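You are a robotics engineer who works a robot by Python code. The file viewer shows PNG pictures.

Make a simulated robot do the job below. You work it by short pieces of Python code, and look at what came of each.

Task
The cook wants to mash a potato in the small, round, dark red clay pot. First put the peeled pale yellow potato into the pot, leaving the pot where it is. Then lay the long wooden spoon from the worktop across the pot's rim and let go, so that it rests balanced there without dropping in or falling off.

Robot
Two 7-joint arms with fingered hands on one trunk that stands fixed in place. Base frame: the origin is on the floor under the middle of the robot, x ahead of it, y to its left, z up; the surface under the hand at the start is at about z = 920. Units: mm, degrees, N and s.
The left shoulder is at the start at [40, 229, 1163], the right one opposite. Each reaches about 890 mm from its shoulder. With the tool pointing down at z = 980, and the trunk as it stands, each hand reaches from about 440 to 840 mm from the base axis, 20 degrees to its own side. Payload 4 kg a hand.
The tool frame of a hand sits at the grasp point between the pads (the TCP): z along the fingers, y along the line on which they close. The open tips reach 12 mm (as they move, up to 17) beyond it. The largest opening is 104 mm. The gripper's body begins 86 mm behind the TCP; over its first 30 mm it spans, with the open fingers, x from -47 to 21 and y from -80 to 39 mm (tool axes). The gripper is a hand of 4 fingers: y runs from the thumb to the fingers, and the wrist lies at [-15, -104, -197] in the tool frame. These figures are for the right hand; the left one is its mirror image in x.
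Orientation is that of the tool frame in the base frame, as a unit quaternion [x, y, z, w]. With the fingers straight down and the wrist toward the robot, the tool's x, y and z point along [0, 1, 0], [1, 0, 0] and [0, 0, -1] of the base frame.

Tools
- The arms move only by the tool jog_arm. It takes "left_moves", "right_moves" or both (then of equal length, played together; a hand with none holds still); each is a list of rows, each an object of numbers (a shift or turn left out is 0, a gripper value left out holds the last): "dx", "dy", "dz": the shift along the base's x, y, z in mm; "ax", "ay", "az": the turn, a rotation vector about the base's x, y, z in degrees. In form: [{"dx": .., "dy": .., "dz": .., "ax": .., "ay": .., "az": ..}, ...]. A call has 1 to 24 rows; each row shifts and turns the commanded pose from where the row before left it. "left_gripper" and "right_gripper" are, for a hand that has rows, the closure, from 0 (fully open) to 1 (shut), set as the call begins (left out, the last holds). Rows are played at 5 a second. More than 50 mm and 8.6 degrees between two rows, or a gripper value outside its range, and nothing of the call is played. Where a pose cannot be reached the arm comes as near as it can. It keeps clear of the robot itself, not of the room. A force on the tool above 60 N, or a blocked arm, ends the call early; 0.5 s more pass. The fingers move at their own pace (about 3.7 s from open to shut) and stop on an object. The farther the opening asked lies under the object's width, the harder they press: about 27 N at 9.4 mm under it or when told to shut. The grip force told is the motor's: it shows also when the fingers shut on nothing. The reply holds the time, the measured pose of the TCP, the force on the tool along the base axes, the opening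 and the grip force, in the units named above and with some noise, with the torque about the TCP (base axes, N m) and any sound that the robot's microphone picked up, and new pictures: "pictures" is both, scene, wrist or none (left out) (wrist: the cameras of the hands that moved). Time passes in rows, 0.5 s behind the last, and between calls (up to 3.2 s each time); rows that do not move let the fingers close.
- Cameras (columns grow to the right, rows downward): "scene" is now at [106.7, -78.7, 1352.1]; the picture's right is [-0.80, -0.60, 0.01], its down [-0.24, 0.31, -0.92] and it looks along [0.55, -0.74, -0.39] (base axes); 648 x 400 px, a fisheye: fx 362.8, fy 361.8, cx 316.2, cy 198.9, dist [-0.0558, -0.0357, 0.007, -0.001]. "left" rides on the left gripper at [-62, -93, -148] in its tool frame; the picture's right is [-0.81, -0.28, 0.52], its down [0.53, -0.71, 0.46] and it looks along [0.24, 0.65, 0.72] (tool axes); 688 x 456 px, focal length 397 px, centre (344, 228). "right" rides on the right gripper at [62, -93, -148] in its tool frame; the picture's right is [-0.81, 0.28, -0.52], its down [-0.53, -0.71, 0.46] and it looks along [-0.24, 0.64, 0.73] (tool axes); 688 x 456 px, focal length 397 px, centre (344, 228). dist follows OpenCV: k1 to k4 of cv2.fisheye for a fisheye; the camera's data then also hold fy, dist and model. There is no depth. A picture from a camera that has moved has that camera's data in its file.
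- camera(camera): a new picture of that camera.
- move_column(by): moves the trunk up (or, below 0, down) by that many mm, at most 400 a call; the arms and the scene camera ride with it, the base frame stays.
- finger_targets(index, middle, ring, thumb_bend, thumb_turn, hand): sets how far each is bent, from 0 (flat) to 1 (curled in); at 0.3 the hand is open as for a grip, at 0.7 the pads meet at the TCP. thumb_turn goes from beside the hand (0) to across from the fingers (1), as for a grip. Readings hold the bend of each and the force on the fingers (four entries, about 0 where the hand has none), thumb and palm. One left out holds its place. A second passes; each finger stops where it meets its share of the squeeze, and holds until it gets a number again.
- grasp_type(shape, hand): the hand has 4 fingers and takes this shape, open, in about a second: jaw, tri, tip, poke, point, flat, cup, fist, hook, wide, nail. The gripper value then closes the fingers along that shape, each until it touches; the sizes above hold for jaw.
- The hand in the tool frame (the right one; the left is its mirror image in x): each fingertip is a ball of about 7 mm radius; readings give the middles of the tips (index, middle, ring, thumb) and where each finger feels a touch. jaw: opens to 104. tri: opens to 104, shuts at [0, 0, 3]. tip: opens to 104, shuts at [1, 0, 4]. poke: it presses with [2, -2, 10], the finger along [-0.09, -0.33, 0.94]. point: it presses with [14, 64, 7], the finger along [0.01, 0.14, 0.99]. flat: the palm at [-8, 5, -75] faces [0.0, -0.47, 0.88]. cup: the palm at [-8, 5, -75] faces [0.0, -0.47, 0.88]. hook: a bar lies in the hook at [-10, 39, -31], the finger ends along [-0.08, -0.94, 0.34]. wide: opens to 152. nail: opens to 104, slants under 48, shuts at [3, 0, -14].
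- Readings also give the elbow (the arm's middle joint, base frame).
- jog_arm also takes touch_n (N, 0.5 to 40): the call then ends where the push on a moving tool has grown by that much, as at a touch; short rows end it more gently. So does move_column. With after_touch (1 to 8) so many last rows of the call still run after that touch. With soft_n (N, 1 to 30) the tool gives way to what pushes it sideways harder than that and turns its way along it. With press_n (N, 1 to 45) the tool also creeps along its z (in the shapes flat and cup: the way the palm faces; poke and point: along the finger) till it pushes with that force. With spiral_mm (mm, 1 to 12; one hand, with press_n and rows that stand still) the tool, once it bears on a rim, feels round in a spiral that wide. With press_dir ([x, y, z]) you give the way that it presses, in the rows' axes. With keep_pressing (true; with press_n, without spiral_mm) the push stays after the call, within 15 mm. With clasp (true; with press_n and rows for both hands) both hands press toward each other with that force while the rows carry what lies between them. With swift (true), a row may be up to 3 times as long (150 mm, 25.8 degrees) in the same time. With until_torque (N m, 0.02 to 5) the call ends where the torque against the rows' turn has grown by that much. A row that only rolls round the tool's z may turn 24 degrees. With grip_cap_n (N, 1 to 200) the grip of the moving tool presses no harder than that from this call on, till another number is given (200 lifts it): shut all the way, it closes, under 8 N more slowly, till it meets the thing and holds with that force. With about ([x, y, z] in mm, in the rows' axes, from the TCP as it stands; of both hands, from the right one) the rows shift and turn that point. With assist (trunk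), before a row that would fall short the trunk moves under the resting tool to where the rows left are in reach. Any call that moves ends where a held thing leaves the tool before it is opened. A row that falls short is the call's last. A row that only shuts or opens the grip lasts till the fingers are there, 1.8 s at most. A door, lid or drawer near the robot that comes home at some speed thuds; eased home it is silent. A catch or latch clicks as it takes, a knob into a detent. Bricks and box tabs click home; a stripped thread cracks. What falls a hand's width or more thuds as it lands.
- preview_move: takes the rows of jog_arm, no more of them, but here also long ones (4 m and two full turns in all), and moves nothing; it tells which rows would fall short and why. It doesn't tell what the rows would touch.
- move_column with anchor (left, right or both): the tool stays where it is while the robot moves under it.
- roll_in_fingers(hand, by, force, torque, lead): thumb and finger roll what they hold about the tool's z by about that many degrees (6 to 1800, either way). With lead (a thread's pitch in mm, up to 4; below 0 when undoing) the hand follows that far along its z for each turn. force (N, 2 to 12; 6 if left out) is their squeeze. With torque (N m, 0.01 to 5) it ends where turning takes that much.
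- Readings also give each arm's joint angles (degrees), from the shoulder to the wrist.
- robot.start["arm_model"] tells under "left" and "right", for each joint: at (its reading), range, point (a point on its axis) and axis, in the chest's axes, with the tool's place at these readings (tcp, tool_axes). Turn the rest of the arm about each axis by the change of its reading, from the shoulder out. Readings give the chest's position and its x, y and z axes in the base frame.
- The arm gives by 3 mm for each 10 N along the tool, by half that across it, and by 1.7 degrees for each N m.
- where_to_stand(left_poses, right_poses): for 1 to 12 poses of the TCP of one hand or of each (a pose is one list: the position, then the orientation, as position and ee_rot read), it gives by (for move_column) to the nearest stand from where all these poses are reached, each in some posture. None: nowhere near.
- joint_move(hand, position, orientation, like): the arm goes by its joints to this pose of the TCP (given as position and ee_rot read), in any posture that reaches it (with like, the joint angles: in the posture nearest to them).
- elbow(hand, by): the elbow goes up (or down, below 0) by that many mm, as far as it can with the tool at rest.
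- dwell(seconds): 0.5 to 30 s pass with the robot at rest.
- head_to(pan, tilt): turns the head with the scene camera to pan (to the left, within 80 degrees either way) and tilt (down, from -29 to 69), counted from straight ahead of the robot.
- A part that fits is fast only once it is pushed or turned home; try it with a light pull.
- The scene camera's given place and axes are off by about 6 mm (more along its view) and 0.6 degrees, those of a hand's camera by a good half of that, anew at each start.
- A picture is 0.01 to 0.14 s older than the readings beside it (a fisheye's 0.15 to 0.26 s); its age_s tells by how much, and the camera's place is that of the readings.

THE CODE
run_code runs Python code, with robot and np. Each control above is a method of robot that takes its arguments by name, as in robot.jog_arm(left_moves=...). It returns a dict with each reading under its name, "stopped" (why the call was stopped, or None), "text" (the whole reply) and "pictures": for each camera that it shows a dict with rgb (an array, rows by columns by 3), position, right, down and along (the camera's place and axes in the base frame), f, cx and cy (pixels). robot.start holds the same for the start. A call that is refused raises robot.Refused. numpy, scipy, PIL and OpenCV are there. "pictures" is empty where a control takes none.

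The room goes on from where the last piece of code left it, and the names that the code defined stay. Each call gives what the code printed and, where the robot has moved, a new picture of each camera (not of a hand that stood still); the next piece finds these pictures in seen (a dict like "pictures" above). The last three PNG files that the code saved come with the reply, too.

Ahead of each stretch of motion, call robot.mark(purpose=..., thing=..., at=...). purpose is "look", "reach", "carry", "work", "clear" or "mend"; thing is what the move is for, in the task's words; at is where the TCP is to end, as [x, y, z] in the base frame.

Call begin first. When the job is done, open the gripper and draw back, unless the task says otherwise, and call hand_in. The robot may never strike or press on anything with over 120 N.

Request:
begin()

```text
The code runs in /workdir/runs/start0.
clock: 0.0
left_position: [523.4, -15.8, 1346.2]
left_ee_rot: [0.707, 0.707, 0.0, -0.001]
left_force: [-0.3, 0.4, -0.3]
left_ft_torque: [-0.01, 0.04, 0.0]
left_width: 103.4
left_gripper_force: 0.0
left_shape: jaw
left_bend: [0.3, 0.3, 0.3, 0.3, 0.97]
left_finger forces: [0.0, 0.1, 0.0, 0.0, 0.1, 0.0]
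left_fingertips: [[-5.8, 57.8, 3.6], [10.3, 59.7, 4.0], [28.0, 60.7, 0.2], [-0.5, -58.6, 2.5]]
left_joint angles: [125.8, 8.1, -70.9, 70.6, 81.5, -107.1, 60.9]
left_elbow: [313.6, 248.5, 1373.1]
right_position: [323.9, -460.4, 1345.9]
right_ee_rot: [0.707, 0.708, -0.001, 0.001]
right_force: [-0.6, -0.1, -0.1]
right_ft_torque: [0.0, 0.0, 0.03]
right_width: 103.6
right_gripper_force: 0.0
right_shape: jaw
right_bend: [0.3, 0.3, 0.3, 0.3, 0.97]
right_finger forces: [0.0, 0.1, 0.0, 0.1, 0.0, 0.0]
right_fingertips: [[5.3, 58.0, 2.5], [-11.3, 58.8, 3.3], [-28.1, 58.6, -0.3], [-0.1, -58.6, 2.3]]
right_joint angles: [29.7, 117.2, 19.1, 97.2, 118.1, -95.6, 15.1]
right_elbow: [-14.6, -532.8, 1323.6]
trunk travel left (down, up): [-369.0, 138.0]
chest position: [15.5, 0.1, 1162.5]
chest axes: [[0.9999, 0.0, -0.0133], [0.0, 1.0, 0.0], [0.0133, 0.0, 0.9999]]
head pan, tilt: [-53.3, 22.6]
at 0 s; pictures: scene, right, left
```

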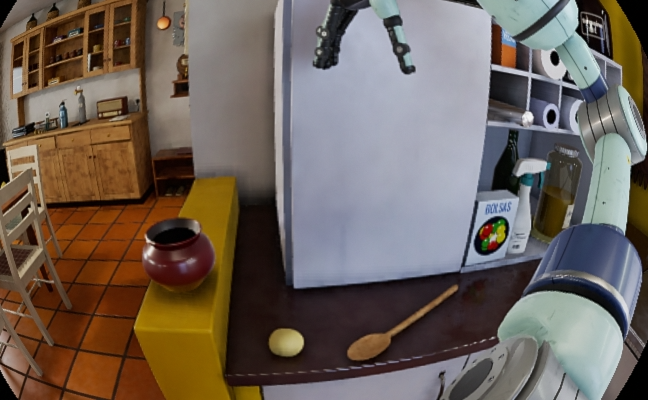

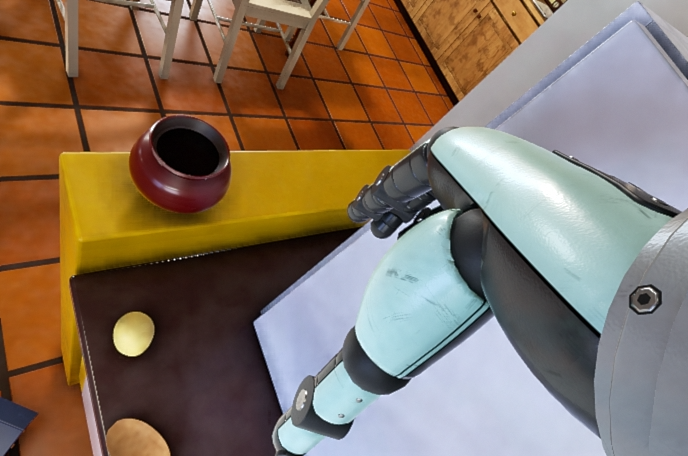

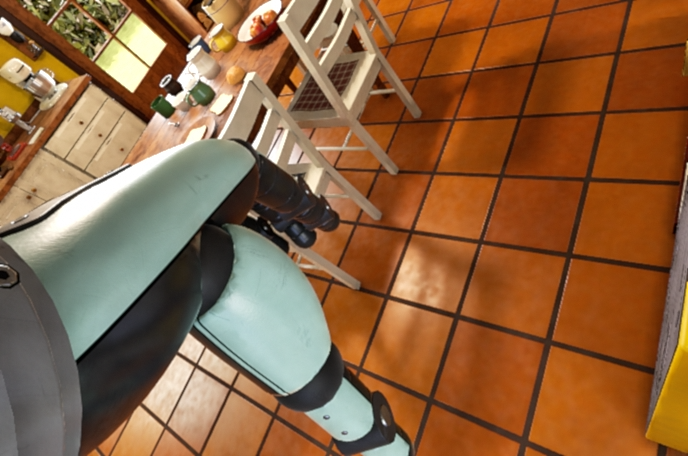

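```python
import numpy as np, cv2
from PIL import Image
s=robot.start
print(s.keys())
for k,p in s['pictures'].items():
    print(k,{a:b for a,b in p.items() if a!='rgb'})
    Image.fromarray(p['rgb']).resize((p['rgb'].shape[1]*2,p['rgb'].shape[0]*2),Image.LANCZOS).save(f's_{k}.png')
print(s['arm_model'])
```

```text
dict_keys(['stopped', 'text', 'clock', 'left_position', 'left_ee_rot', 'left_force', 'left_ft_torque', 'left_width', 'left_gripper_force', 'left_shape', 'left_bend', 'left_finger forces', 'left_fingertips', 'left_joint angles', 'left_elbow', 'right_position', 'right_ee_rot', 'right_force', 'right_ft_torque', 'right_width', 'right_gripper_force', 'right_shape', 'right_bend', 'right_finger forces', 'right_fingertips', 'right_joint angles', 'right_elbow', 'trunk travel left (down, up)', 'chest position', 'chest axes', 'head pan, tilt', 'pictures', 'arm_model'])
scene {'position': array([ 106.7,  -78.7, 1352.1]), 'right': array([-0.8014, -0.598 ,  0.0107]), 'down': array([-0.2421,  0.308 , -0.9201]), 'along': array([ 0.547 , -0.7399, -0.3916]), 'f': 362.8, 'cx': 316.2, 'cy': 198.9, 'fy': 361.8, 'dist': array([-0.0558, -0.0357,  0.007 , -0.001 ]), 'model': 'fisheye', 'age_s': 0.176}
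right {'position': array([ 231.1, -396.5, 1493.6]), 'right': array([ 0.2756, -0.8103,  0.5172]), 'down': array([-0.7144, -0.5327, -0.4539]), 'along': array([ 0.6432, -0.2444, -0.7257]), 'f': 397.4, 'cx': 344.0, 'cy': 228.0, 'age_s': 0.121}
left {'position': array([ 428.9,  -78.8, 1493.7]), 'right': array([-0.2721, -0.8098, -0.5198]), 'down': array([-0.7141,  0.532 , -0.455 ]), 'along': array([ 0.6449,  0.2474, -0.7231]), 'f': 397.4, 'cx': 344.0, 'cy': 228.0, 'age_s': 0.121}
{'left': {'at': [125.76, 8.11, -70.91, 70.62, 81.51, -107.08, 60.88], 'range': [[-66.0, 170.0], [-23.0, 147.0], [-147.0, 147.0], [2.0, 144.0], [-164.0, 164.0], [-115.0, 115.0], [-172.0, 172.0]], 'point': [[24.5, 158.0, 0.7], [24.5, 228.9, 0.7], [106.7, 243.5, 61.6], [295.9, 249.1, 214.1], [337.9, 178.2, 279.9], [376.9, -1.1, 391.1], [411.2, -0.9, 348.1]], 'axis': [[0.0, -1.0, 0.0], [-0.5952, 0.0, 0.8036], [-0.7956, -0.1411, -0.5892], [0.5995, -0.3237, -0.732], [-0.1815, 0.8357, -0.5183], [-0.6825, -0.4865, -0.5455], [-0.6235, -0.002, 0.7818]], 'slides': [False, False, False, False, False, False, False], 'tcp': [486.7, -15.6, 196.7], 'tool_axes': [[-0.0011, 1.0, 0.0016], [0.9996, 0.0011, 0.0274], [0.0274, 0.0017, -0.9996]]}, 'right': {'at': [29.72, 117.24, 19.07, 97.22, 118.09, -95.63, 15.08], 'range': [[-66.0, 170.0], [-23.0, 147.0], [-147.0, 147.0], [2.0, 144.0], [-164.0, 164.0], [-115.0, 115.0], [-172.0, 172.0]], 'point': [[24.5, -157.9, 0.7], [24.5, -228.9, 0.7], [0.5, -320.8, 41.5], [-35.2, -530.6, 158.8], [30.1, -530.6, 241.6], [178.3, -474.8, 386.3], [212.6, -474.9, 343.2]], 'axis': [[0.0, -1.0, 0.0], [-0.8618, 0.0, -0.5073], [-0.2322, -0.8891, 0.3945], [-0.7078, 0.4326, 0.5584], [0.691, 0.2601, 0.6744], [0.204, -0.9653, 0.1633], [0.6223, -0.0009, -0.7828]], 'slides': [False, False, False, False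, False, False, False], 'tcp': [287.8, -460.0, 191.8], 'tool_axes': [[-0.0003, 1.0, -0.0015], [0.9997, 0.0004, 0.0259], [0.0259, -0.0014, -0.9997]]}}
at 0 s; pictures: s_scene.png, s_right.png, s_left.png
```

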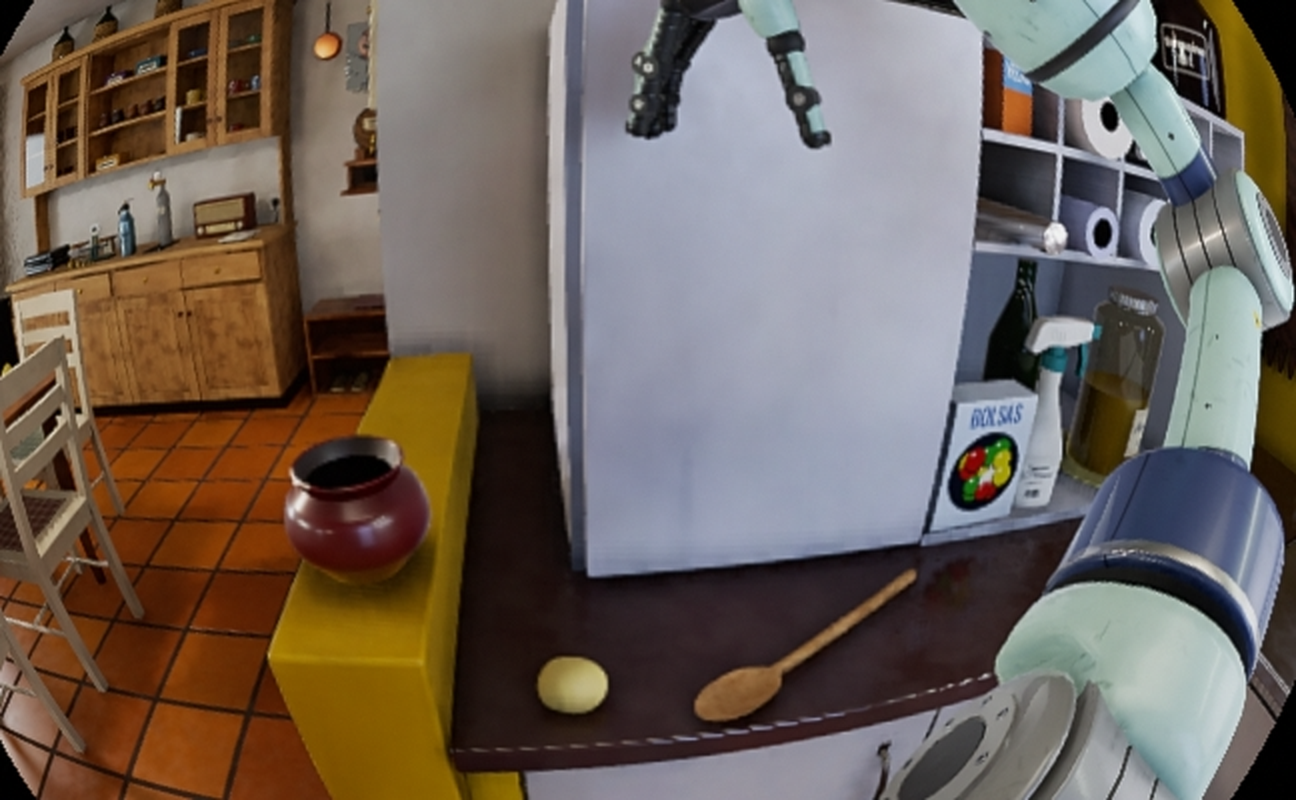

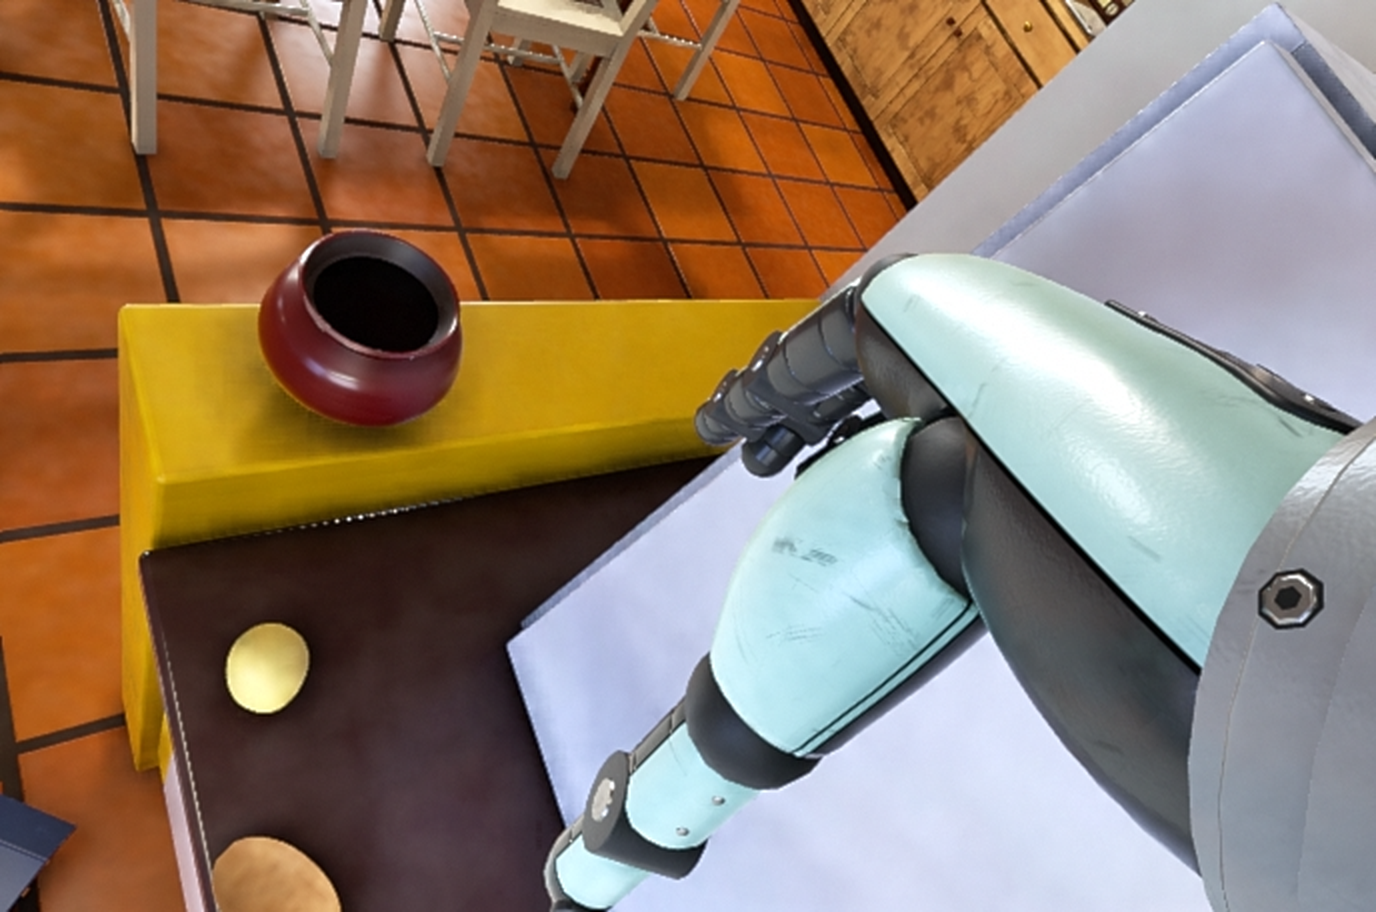

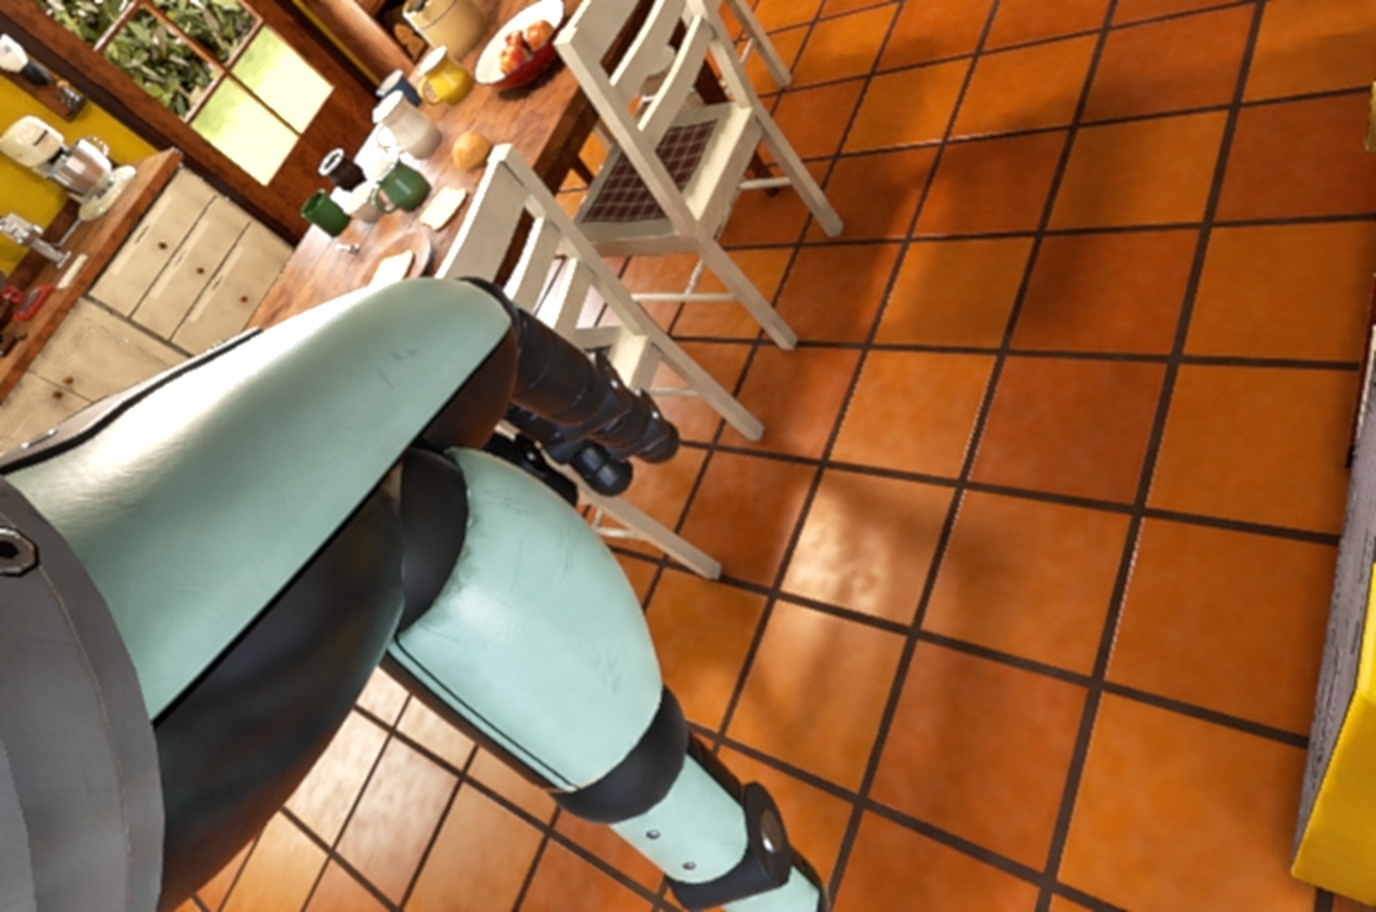

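```python
from scipy.spatial.transform import Rotation as R
def ray(p,u,v):
    if p.get('model')=='fisheye':
        K=np.array([[p['f'],0,p['cx']],[0,p['fy'],p['cy']],[0,0,1]])
        x,y=cv2.fisheye.undistortPoints(np.array([[[u,v]]],float),K,np.array(p['dist'],float))[0,0]
    else:
        x,y=(u-p['cx'])/p['f'],(v-p['cy'])/p['f']
    d=np.array(p['right'])*x+np.array(p['down'])*y+np.array(p['along'])
    return np.array(p['position'],float),d/np.linalg.norm(d)
def proj(p,P):
    P=np.atleast_2d(np.array(P,float))-p['position']
    c=np.stack([P@p['right'],P@p['down'],P@p['along']],1)
    if p.get('model')=='fisheye':
        r=np.hypot(c[:,0],c[:,1]); th=np.arctan2(r,c[:,2]); k=p['dist']
        td=th*(1+k[0]*th**2+k[1]*th**4+k[2]*th**6+k[3]*th**8)
        return np.stack([p['cx']+p['f']*td*c[:,0]/r,p['cy']+p['fy']*td*c[:,1]/r],1)
    return np.stack([p['cx']+p['f']*c[:,0]/c[:,2],p['cy']+p['f']*c[:,1]/c[:,2]],1)
def onz(p,u,v,z):
    o,d=ray(p,u,v); return o+d*(z-o[2])/d[2]
def tri(*obs):
    A=np.zeros((3,3));b=np.zeros(3);rs=[]
    for p,u,v in obs:
        o,d=ray(p,u,v);M=np.eye(3)-np.outer(d,d);A+=M;b+=M@o;rs.append((o,M))
    X=np.linalg.solve(A,b)
    return X.round(1),[round(float(np.linalg.norm(M@(X-o))),1) for o,M in rs]
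def crop(p,x0,y0,x1,y1,k,name,pts=None,grid=10,gamma=1):
    im=p['rgb'][y0:y1,x0:x1]
    if gamma!=1: im=(255*(im/255.)**gamma).astype(np.uint8)
    im=cv2.resize(im,None,fx=k,fy=k,interpolation=cv2.INTER_CUBIC).copy()
    for x in range((x0+grid-1)//grid*grid,x1,grid):
        X=int((x-x0+.5)*k); cv2.line(im,(X,0),(X,7),(255,255,255),1)
        if x%(2*grid)==0: cv2.putText(im,str(x),(X-12,20),0,.4,(0,255,255),1)
    for y in range((y0+grid-1)//grid*grid,y1,grid):
        Y=int((y-y0+.5)*k); cv2.line(im,(0,Y),(7,Y),(255,255,255),1)
        if y%(2*grid)==0: cv2.putText(im,str(y),(9,Y+4),0,.4,(0,255,255),1)
    if pts is not None:
        for u,v in pts:
            cv2.circle(im,(int(round((u-x0+.5)*k)),int(round((v-y0+.5)*k))),1,(0,255,0),-1)
    Image.fromarray(im).save(name)
S0=s['pictures']['scene'];R0=s['pictures']['right']
print('potato',tri((S0,286,342),(R0,133.5,333.5)))
print('rim',tri((S0,172.5,231.5),(R0,189,146.5)))
print('cab corner',tri((S0,293.5,288),(R0,253.5,322)))
print('worktop corner',tri((S0,225.5,375),(R0,70,276)))
print('ledge corner',tri((S0,212,330),(R0,79.5,241)),tri((S0,134,328),(R0,60,153)))
for uv in [(347,354),(390,335),(458,286),(369,347)]: print(uv,onz(S0,*uv,925))
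crop(S0,120,200,240,310,8,'a.png'); crop(R0,110,100,250,230,7,'b.png'); crop(S0,255,270,475,380,6,'c.png')
```

```text
potato (array([ 383.5, -375.4,  934.4]), [1.2, 1.2])
rim (array([ 549.3, -312.3, 1104. ]), [0.4, 0.4])
cab corner (array([ 478.1, -508.7,  921.2]), [0.8, 0.8])
worktop corner (array([ 416.7, -270. ,  915.5]), [1.0, 1.0])
ledge corner (array([ 425.7, -272.8, 1008.2]), [0.8, 0.8]) (array([ 509.9, -187.7, 1008.2]), [0.6, 0.6])
(347, 354) [ 295.00093249 -418.93411697  925.        ]
(390, 335) [ 259.25911233 -496.32412438  925.        ]
(458, 286) [ 202.08277411 -699.2934327   925.        ]
(369, 347) [ 274.46454802 -452.16953152  925.        ]
at 0 s; pictures: a.png, b.png, c.png
```

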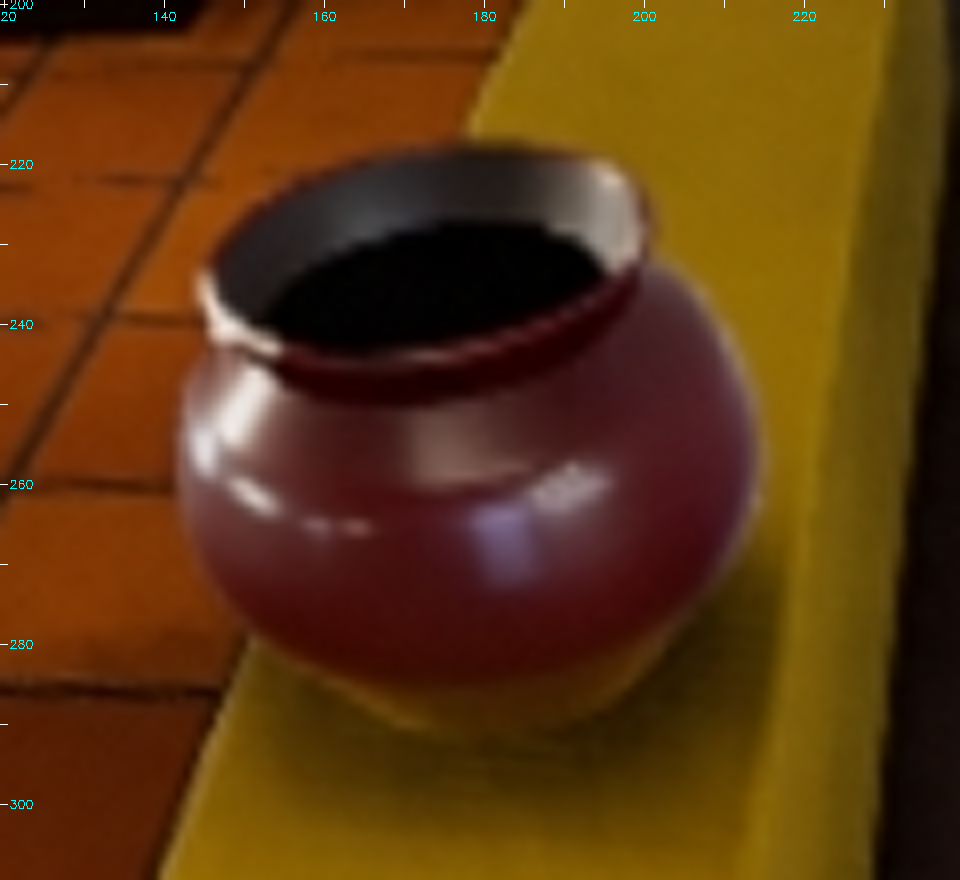

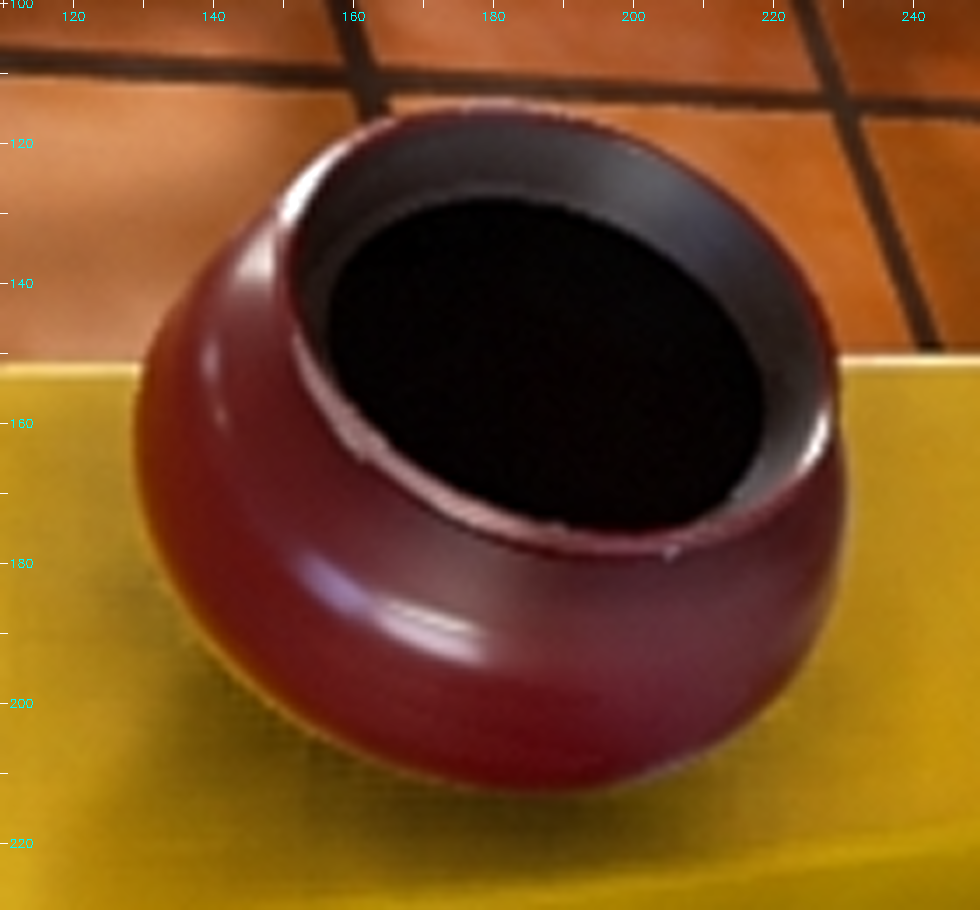

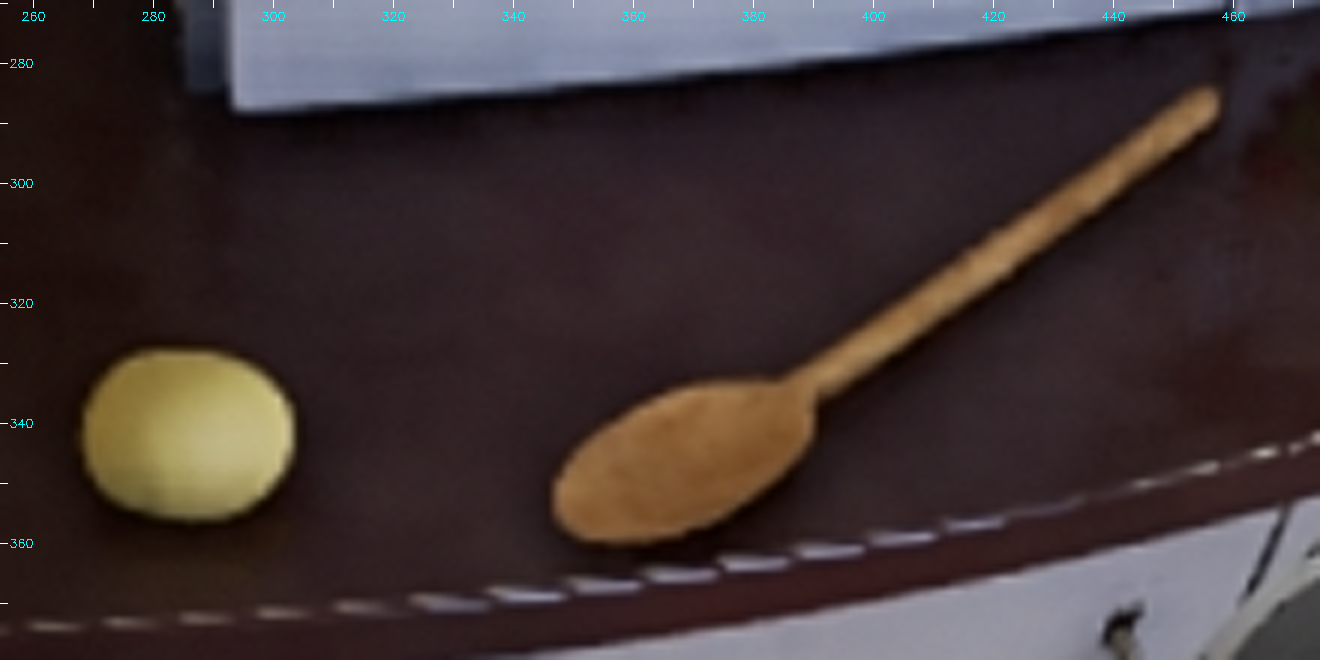

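```python
from scipy.optimize import least_squares
def c2p(x0,y0,k,L): return [(x0+x/k-.5,y0+y/k-.5) for x,y in L]
rimS=c2p(120,200,8,[(200,285),(250,215),(350,163),(470,143),(580,155),(648,210),(620,275),(520,333),(400,360),(290,355),(225,330)])
rimR=c2p(110,100,7,[(280,250),(310,175),(390,120),(490,103),(620,125),(740,200),(820,320),(832,410),(780,500),(670,548),(540,538),(400,475),(310,380)])
neckR=c2p(110,100,7,[(328,320),(350,255),(420,208),(510,198),(620,225),(710,295),(765,400),(740,480)])
neckS=c2p(120,200,8,[(258,325),(300,275),(380,237),(480,222),(560,232),(605,268)])
def fitcirc(obs,x0):
    def f(x):
        return [np.linalg.norm(onz(p,u,v,x[2])[:2]-x[:2])-x[3] for p,L in obs for u,v in L]
    r=least_squares(f,x0); return r.x.round(1),np.std(r.fun).round(2)
print('rim',fitcirc([(S0,rimS),(R0,rimR)],[549,-312,1104,45]))
print('neck',fitcirc([(S0,neckS),(R0,neckR)],[549,-312,1090,35]))
def contour(p,box,fn):
    x0,y0,x1,y1=box;k=4
    im=cv2.resize(p['rgb'][y0:y1,x0:x1],None,fx=k,fy=k,interpolation=cv2.INTER_CUBIC).astype(float)
    m=fn(im).astype(np.uint8)
    c=max(cv2.findContours(m,cv2.RETR_EXTERNAL,cv2.CHAIN_APPROX_NONE)[0],key=cv2.contourArea)[:,0]
    return np.array(c2p(x0,y0,k,c))
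cS=contour(S0,(260,320,312,364),lambda im:im[...,1]>62)
cR=contour(R0,(105,300,165,365),lambda im:im[...,1]>105)
def fitell(obs,x0):
    rays=[ray(p,u,v) for p,L in obs for u,v in L[::8]]
    def f(x):
        Rm=R.from_euler('z',x[6]).as_matrix();M=np.diag(1/x[3:6])@Rm.T;out=[]
        for o,d in rays:
            o2=M@(o-x[:3]);d2=M@d;d2/=np.linalg.norm(d2)
            out.append((np.linalg.norm(np.cross(o2,d2))-1)*22)
        out.append((x[4]-x[5])*.2)
        return out
    r=least_squares(f,x0);return r.x.round(2),np.std(r.fun)
print(fitell([(S0,cS),(R0,cR)],[383,-375,935,28,22,20,0.7]))
def top(p,z,x0,x1,y0,y1,k):
    xs=np.arange(x1,x0,-1/k);ys=np.arange(y1,y0,-1/k)
    X,Y=np.meshgrid(xs,ys,indexing='ij')
    uv=proj(p,np.stack([X.ravel(),Y.ravel(),np.full(X.size,z)],1)).astype(np.float32).reshape(*X.shape,2)
    im=cv2.remap(p['rgb'],uv[...,0],uv[...,1],cv2.INTER_CUBIC)
    for x in range((x0+49)//50*50,x1,50):
        cv2.putText(im,str(x),(2,int((x1-x)*k)),0,.4,(0,255,255),1)
        for y in range((y0+49)//50*50,y1,50): cv2.drawMarker(im,(int((y1-y)*k),int((x1-x)*k)),(0,255,0),0,7)
    for y in range((y0+49)//50*50,y1,50): cv2.putText(im,str(y),(int((y1-y)*k)-15,12),0,.4,(0,255,255),1)
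    return im
Image.fromarray(top(S0,918,50,650,-850,-150,1.8)).save('a.png')
Image.fromarray(top(R0,918,50,650,-850,-150,1.8)).save('b.png')
```

```text
rim (array([ 551.8, -313.2, 1104.8,   45. ]), np.float64(0.77))
neck (array([ 552.2, -313.3, 1091. ,   36.1]), np.float64(0.65))
(array([ 3.8377e+02, -3.7484e+02,  9.3497e+02,  2.7780e+01,  2.2580e+01,
        2.4530e+01,  5.7000e-01]), np.float64(0.8800109302893464))
at 0 s; pictures: a.png, b.png
```

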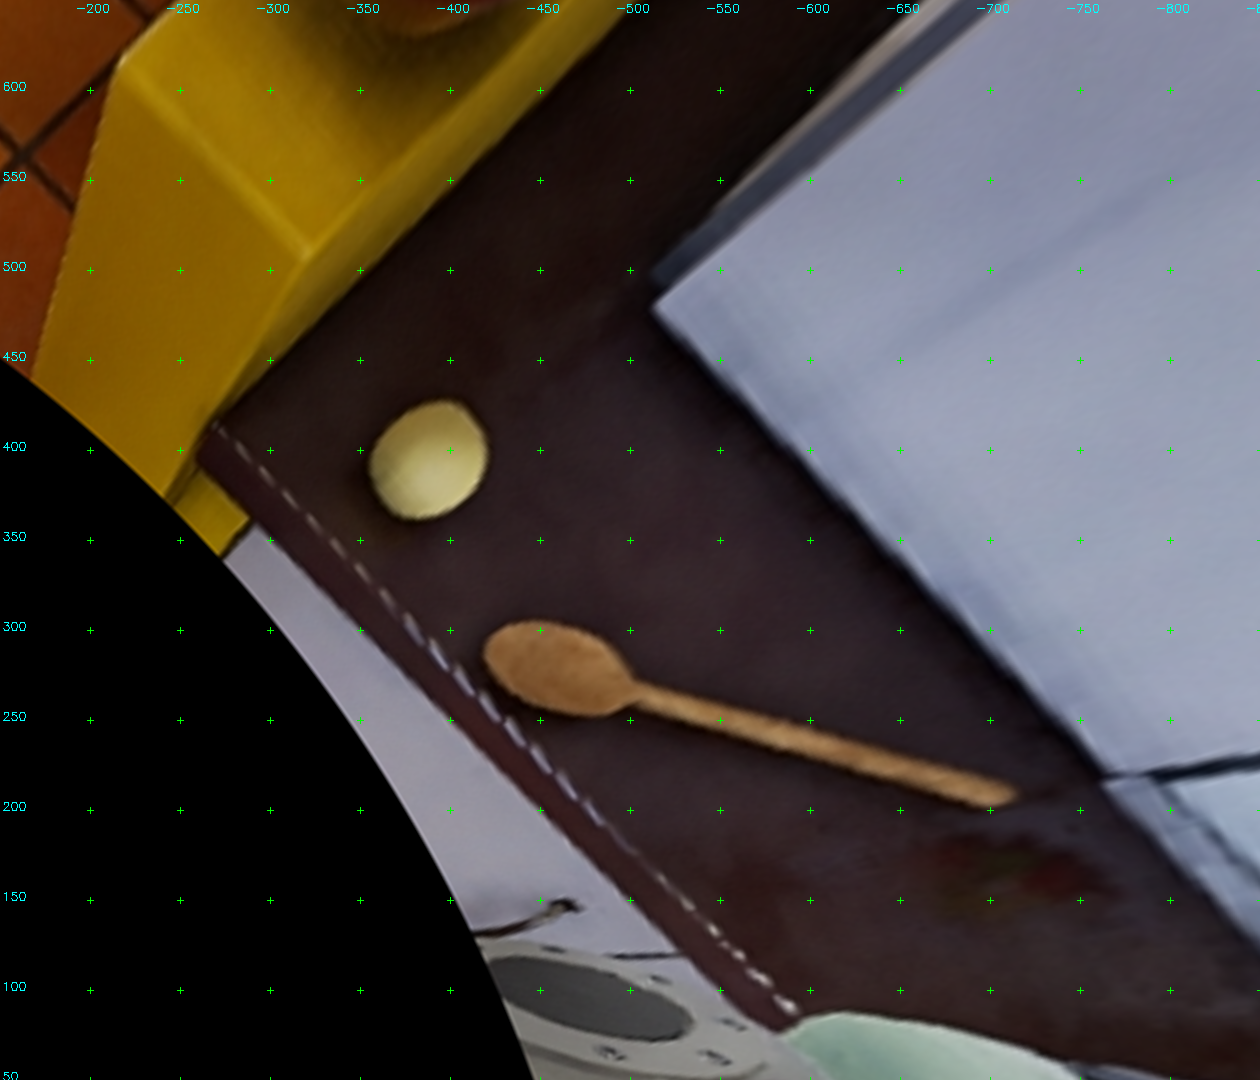

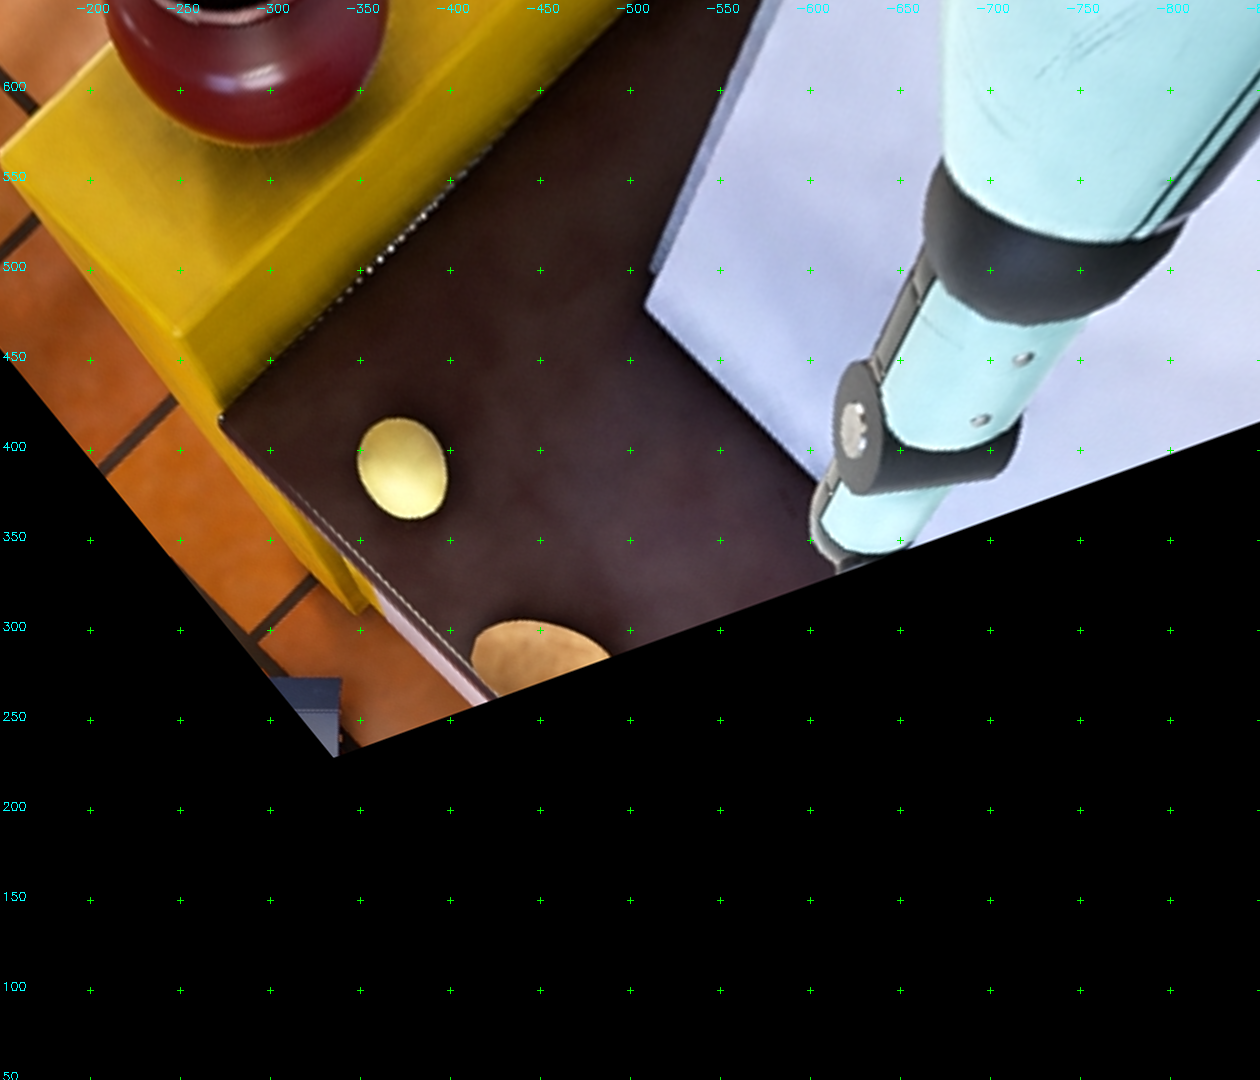

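```python
def avgpic(name,n=6):
    ps=[robot.camera(camera=name)['pictures'][name] for _ in range(n)]
    p=dict(ps[-1]);p['rgb']=np.mean([q['rgb'] for q in ps],0).round().astype(np.uint8)
    for k in ['position','right','down','along']: p[k]=np.mean([q[k] for q in ps],0)
    return p
def ori(yaw,pitch=0,roll=0):
    # yaw: heading of tool y; pitch>0: fingers lean forward (wrist lower)
    return R.from_euler('z',yaw,degrees=True)*R.from_euler('y',-pitch,degrees=True)*R.from_euler('x',roll,degrees=True)*R.from_matrix(np.array([[0,1,0],[1,0,0],[0,0,-1.]]).T)
def rows_from(P,Q):
    out=[]
    for i in range(1,len(P)):
        d=P[i]-P[i-1];a=(Q[i]*Q[i-1].inv()).as_rotvec(degrees=True)
        out.append(dict(zip(['dx','dy','dz','ax','ay','az'],map(float,[*d,*a]))))
    return out
from math import comb
def curve(ctrl,q0,q1,n,tr=(0,1)):
    ctrl=np.array(ctrl,float);m=len(ctrl)-1
    tt=np.linspace(0,1,400);B=sum(comb(m,i)*((1-tt)**(m-i)*tt**i)[:,None]*ctrl[i] for i in range(m+1))
    L=np.r_[0,np.cumsum(np.linalg.norm(np.diff(B,axis=0),axis=1))]+tt*1e-6
    u=np.linspace(0,1,n+1);e=.3*u+.7*(3*u**2-2*u**3)
    P=np.stack([np.interp(e*L[-1],L,B[:,j]) for j in range(3)],1)
    rv=(q1*q0.inv()).as_rotvec()
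    Q=[R.from_rotvec(rv*np.clip((x-tr[0])/(tr[1]-tr[0]),0,1))*q0 for x in e]
    return rows_from(P,Q)
def pose(r): return np.array(r['right_position'],float),R.from_quat(r['right_ee_rot'])
def show(r):
    print('stopped',r['stopped']);print('\n'.join(l for l in r['text'].split('\n') if not l.startswith('left_')))
cS=contour(S0,(260,320,312,364),lambda im:im[...,1]>55)
crop(S0,255,315,320,370,10,'a.png',cS[::8]);crop(R0,100,300,170,370,10,'b.png',cR[::8])
for p,c in[(S0,cS),(R0,cR)]:
    print(cv2.fitEllipse(np.array([onz(p,u,v,936)[:2] for u,v in c],np.float32)))
p0,q0=pose(s)
for yaw in(-30,-45,-60):
    rows=curve([p0,[384,-375,1200],[384,-375,946]],q0,ori(yaw),16,(0,.7))
    print(yaw,robot.preview_move(right_moves=rows)['text'])
```

```text
((382.5569763183594, -375.7624816894531), (56.56468200683594, 66.01306915283203), 46.39060974121094)
((384.8956604003906, -374.258544921875), (45.551639556884766, 55.903160095214844), 116.30152893066406)
-30 every row is in reach
right fingertips at the last pose, as now bent (base frame): [[435.0, -399.0, 943.0], [427.0, -414.0, 942.0], [419.0, -429.0, 946.0], [331.0, -345.0, 944.0]]
-45 every row is in reach
right fingertips at the last pose, as now bent (base frame): [[427.0, -412.0, 943.0], [416.0, -424.0, 942.0], [404.0, -436.0, 946.0], [340.0, -333.0, 944.0]]
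-60 every row is in reach
right fingertips at the last pose, as now bent (base frame): [[416.0, -422.0, 943.0], [402.0, -432.0, 942.0], [387.0, -440.0, 946.0], [352.0, -324.0, 944.0]]
at 0 s; pictures: scene, a.png, b.png
```

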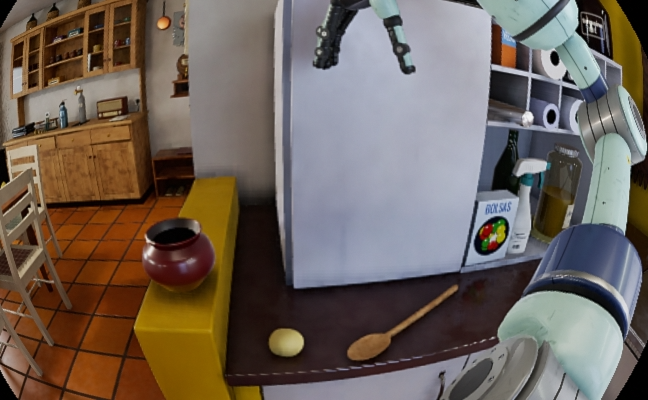

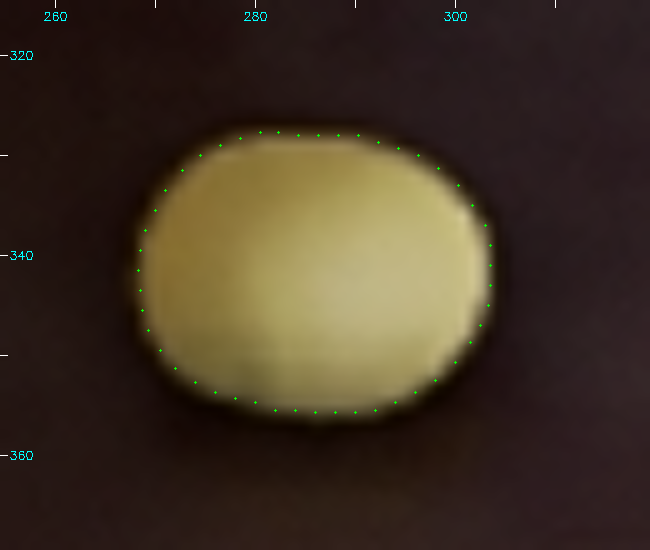

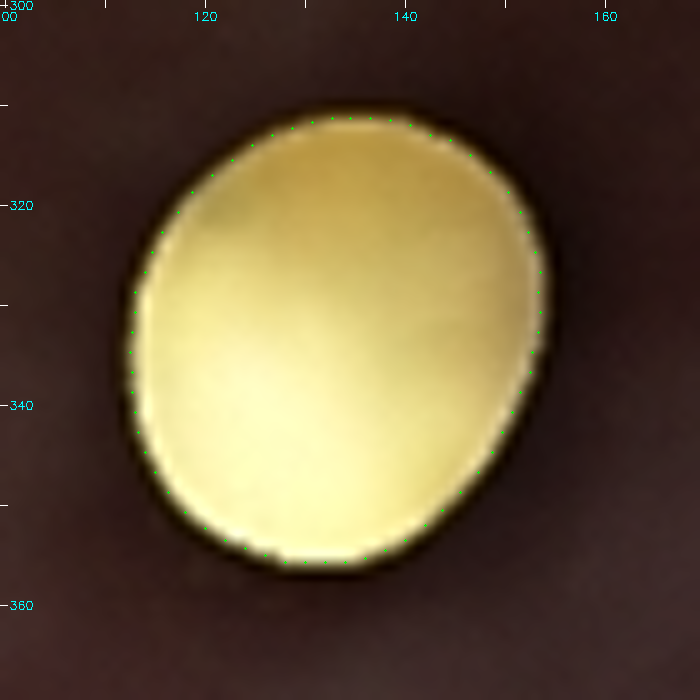

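```python
S0a=avgpic('scene',8);R0a=avgpic('right',8)
robot.mark(purpose='reach',thing='peeled pale yellow potato',at=[385,-374,946])
r=robot.grasp_type(shape='tri',hand='right')
p,q=pose(r)
rows=curve([p,[375,-385,1250],[385,-374,1030]],q,ori(-57),14,(0,.9))
r=robot.jog_arm(right_moves=rows,right_gripper=0.18)
show(r)
R1=avgpic('right',4);S1=avgpic('scene',4)
```

```text
stopped None
clock: 4.9
right_position: [383.3, -372.5, 1031.6]
right_ee_rot: [0.958, 0.287, -0.001, 0.001]
right_force: [0.4, -0.7, -0.5]
right_ft_torque: [-0.02, -0.02, 0.0]
right_width: 86.3
right_gripper_force: 0.1
right_shape: tri
right_bend: [0.38, 0.37, 0.95, 0.36, 0.98]
right_finger forces: [0.0, 0.0, 0.0, 0.0, 0.1, 0.1]
right_fingertips: [[9.6, 48.6, 4.0], [-9.6, 49.2, 4.8], [-24.9, -6.5, -55.1], [-0.1, -50.4, 2.7]]
right_joint angles: [-7.0, 131.2, 7.8, 141.8, 79.5, -73.9, 122.3]
right_elbow: [98.4, -486.3, 1387.1]
right joints allow a turn about the tool's z of: [80.0, -270.0]
trunk travel left (down, up): [-369.0, 138.0]
chest position: [15.5, 0.1, 1162.5]
chest axes: [[0.9999, 0.0, -0.0133], [0.0, 1.0, 0.0], [0.0133, 0.0, 0.9999]]
head pan, tilt: [-53.3, 22.6]
at 5 s; pictures: scene, right
```

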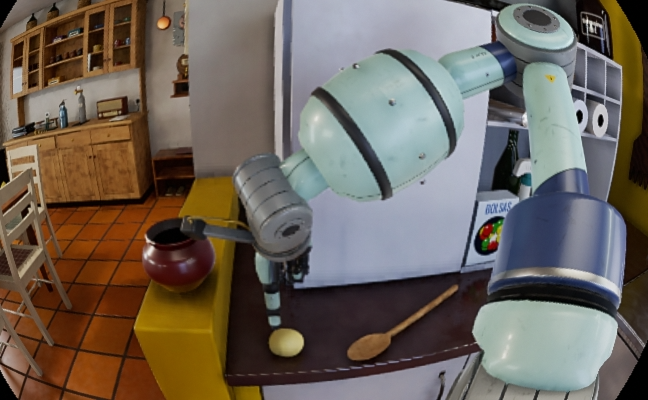

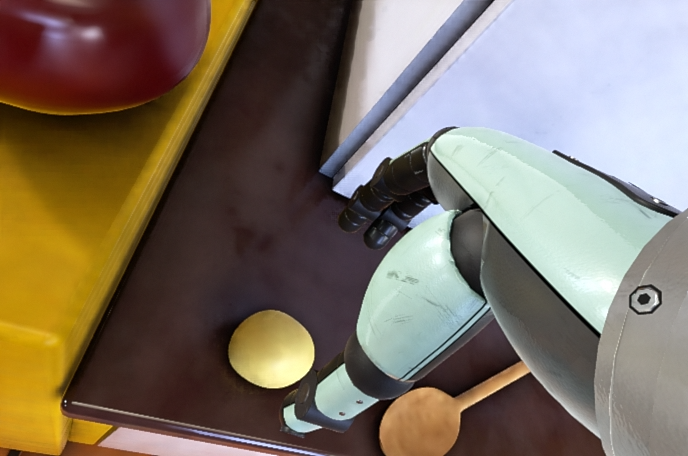

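```python
c1=contour(R1,(220,300,322,395),lambda im:(im[...,0]>120)&(im[...,0]-im[...,2]>25))
cS=contour(S0a,(260,320,312,364),lambda im:im[...,1]>75)
print(fitell([(S0a,cS),(R0a,cR),(R1,c1)],[383,-375,935,28,22,20,0.7]))
print(fitell([(R0a,cR),(R1,c1)],[383,-375,935,28,22,20,0.7]))
print('cab corner',tri((S0,293,287.7),(R0,253,322),(R1,332.5,188)))
print('worktop corner',tri((R0,70,276),(R1,64,402)))
crop(R1,210,290,550,456,4,'a.png',c1[::10])
print(R1['position'])
print(robot.preview_move(right_moves=[dict(dz=-85)])['text'])
```

```text
(array([ 3.8142e+02, -3.7562e+02,  9.3942e+02,  2.6250e+01,  2.2290e+01,
        2.6370e+01,  6.6000e-01]), np.float64(1.5356619496213357))
(array([ 3.8114e+02, -3.7457e+02,  9.4561e+02,  2.5450e+01,  2.2230e+01,
        2.4370e+01,  6.8000e-01]), np.float64(0.8495837281482209))
cab corner (array([ 474.3, -506.1,  928.3]), [3.0, 1.0, 2.8])
worktop corner (array([ 412.8, -273.7,  932.6]), [0.8, 0.8])
[ 384.7 -261.  1179.2]
every row is in reach
right fingertips at the last pose, as now bent (base frame): [[417.0, -410.0, 941.0], [402.0, -419.0, 941.0], [358.0, -381.0, 1000.0], [355.0, -331.0, 942.0]]
at 5 s; pictures: scene, a.png
```

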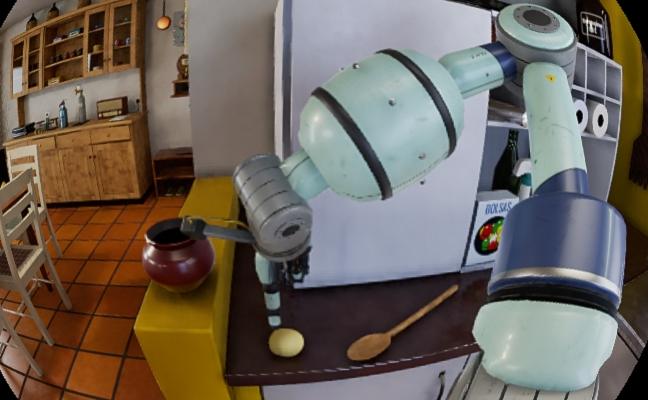

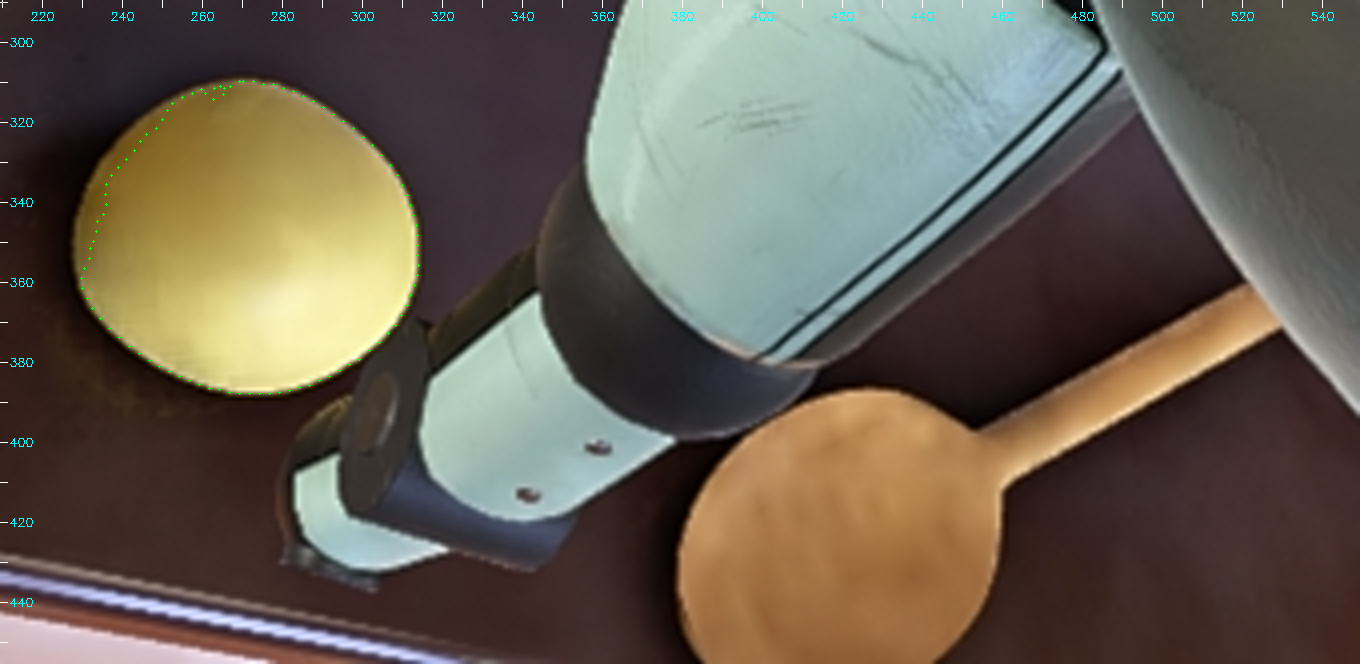

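```python
def tiles(items,name,h=14,k=10,cols=4,gamma=.7):
    ims=[]
    for lab,p,u,v in items:
        M=np.array([[1/k,0,u-h+.5/k],[0,1/k,v-h+.5/k]])
        im=cv2.warpAffine((255*(p['rgb']/255.)**gamma).astype(np.uint8),M,(2*h*k,2*h*k),flags=cv2.INTER_CUBIC|cv2.WARP_INVERSE_MAP)
        cv2.drawMarker(im,(h*k,h*k),(0,255,0),0,9);cv2.putText(im,f'{lab} {u:.1f},{v:.1f}',(3,12),0,.42,(0,255,255),1)
        cv2.rectangle(im,(0,0),(2*h*k-1,2*h*k-1),(255,255,255),1);ims.append(im)
    while len(ims)%cols: ims.append(0*ims[0])
    Image.fromarray(np.vstack([np.hstack(ims[i:i+cols]) for i in range(0,len(ims),cols)])).save(name)
r1=r
def tips(r):
    p,q=pose(r);return p+q.apply(np.array(r['right_fingertips']))
tiles([('cab',S0a,293,287.7),('cab',R0a,253,322),('cab',R1,332.5,188),('cab2',R1,319,170),
('wt',S0a,225.5,375),('wt',R0a,70,276),('wt',R1,64,402),('cab2',S0a,285.5,284.5),
('led',S0a,212,330),('led',R0a,79.5,241),('led',R1,48,335),('cab2',R0a,260,313),
('neck',S0a,387.5,334),('neck',R1,457,404),('lowy',R0a,69,385),('lowy',R1,98,444)],'a.png')
it=[]
for lab,p,rr in[('S0',S0a,s),('R0',R0a,s),('S1',S1,r1),('R1',R1,r1)]:
    for j in(0,1,3):
        it.append((lab+' t%d'%j,p,*proj(p,tips(rr)[j])[0]))
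tiles(it,'b.png',h=24,k=6,cols=3)
```

```text
at 5 s; pictures: a.png, b.png
```

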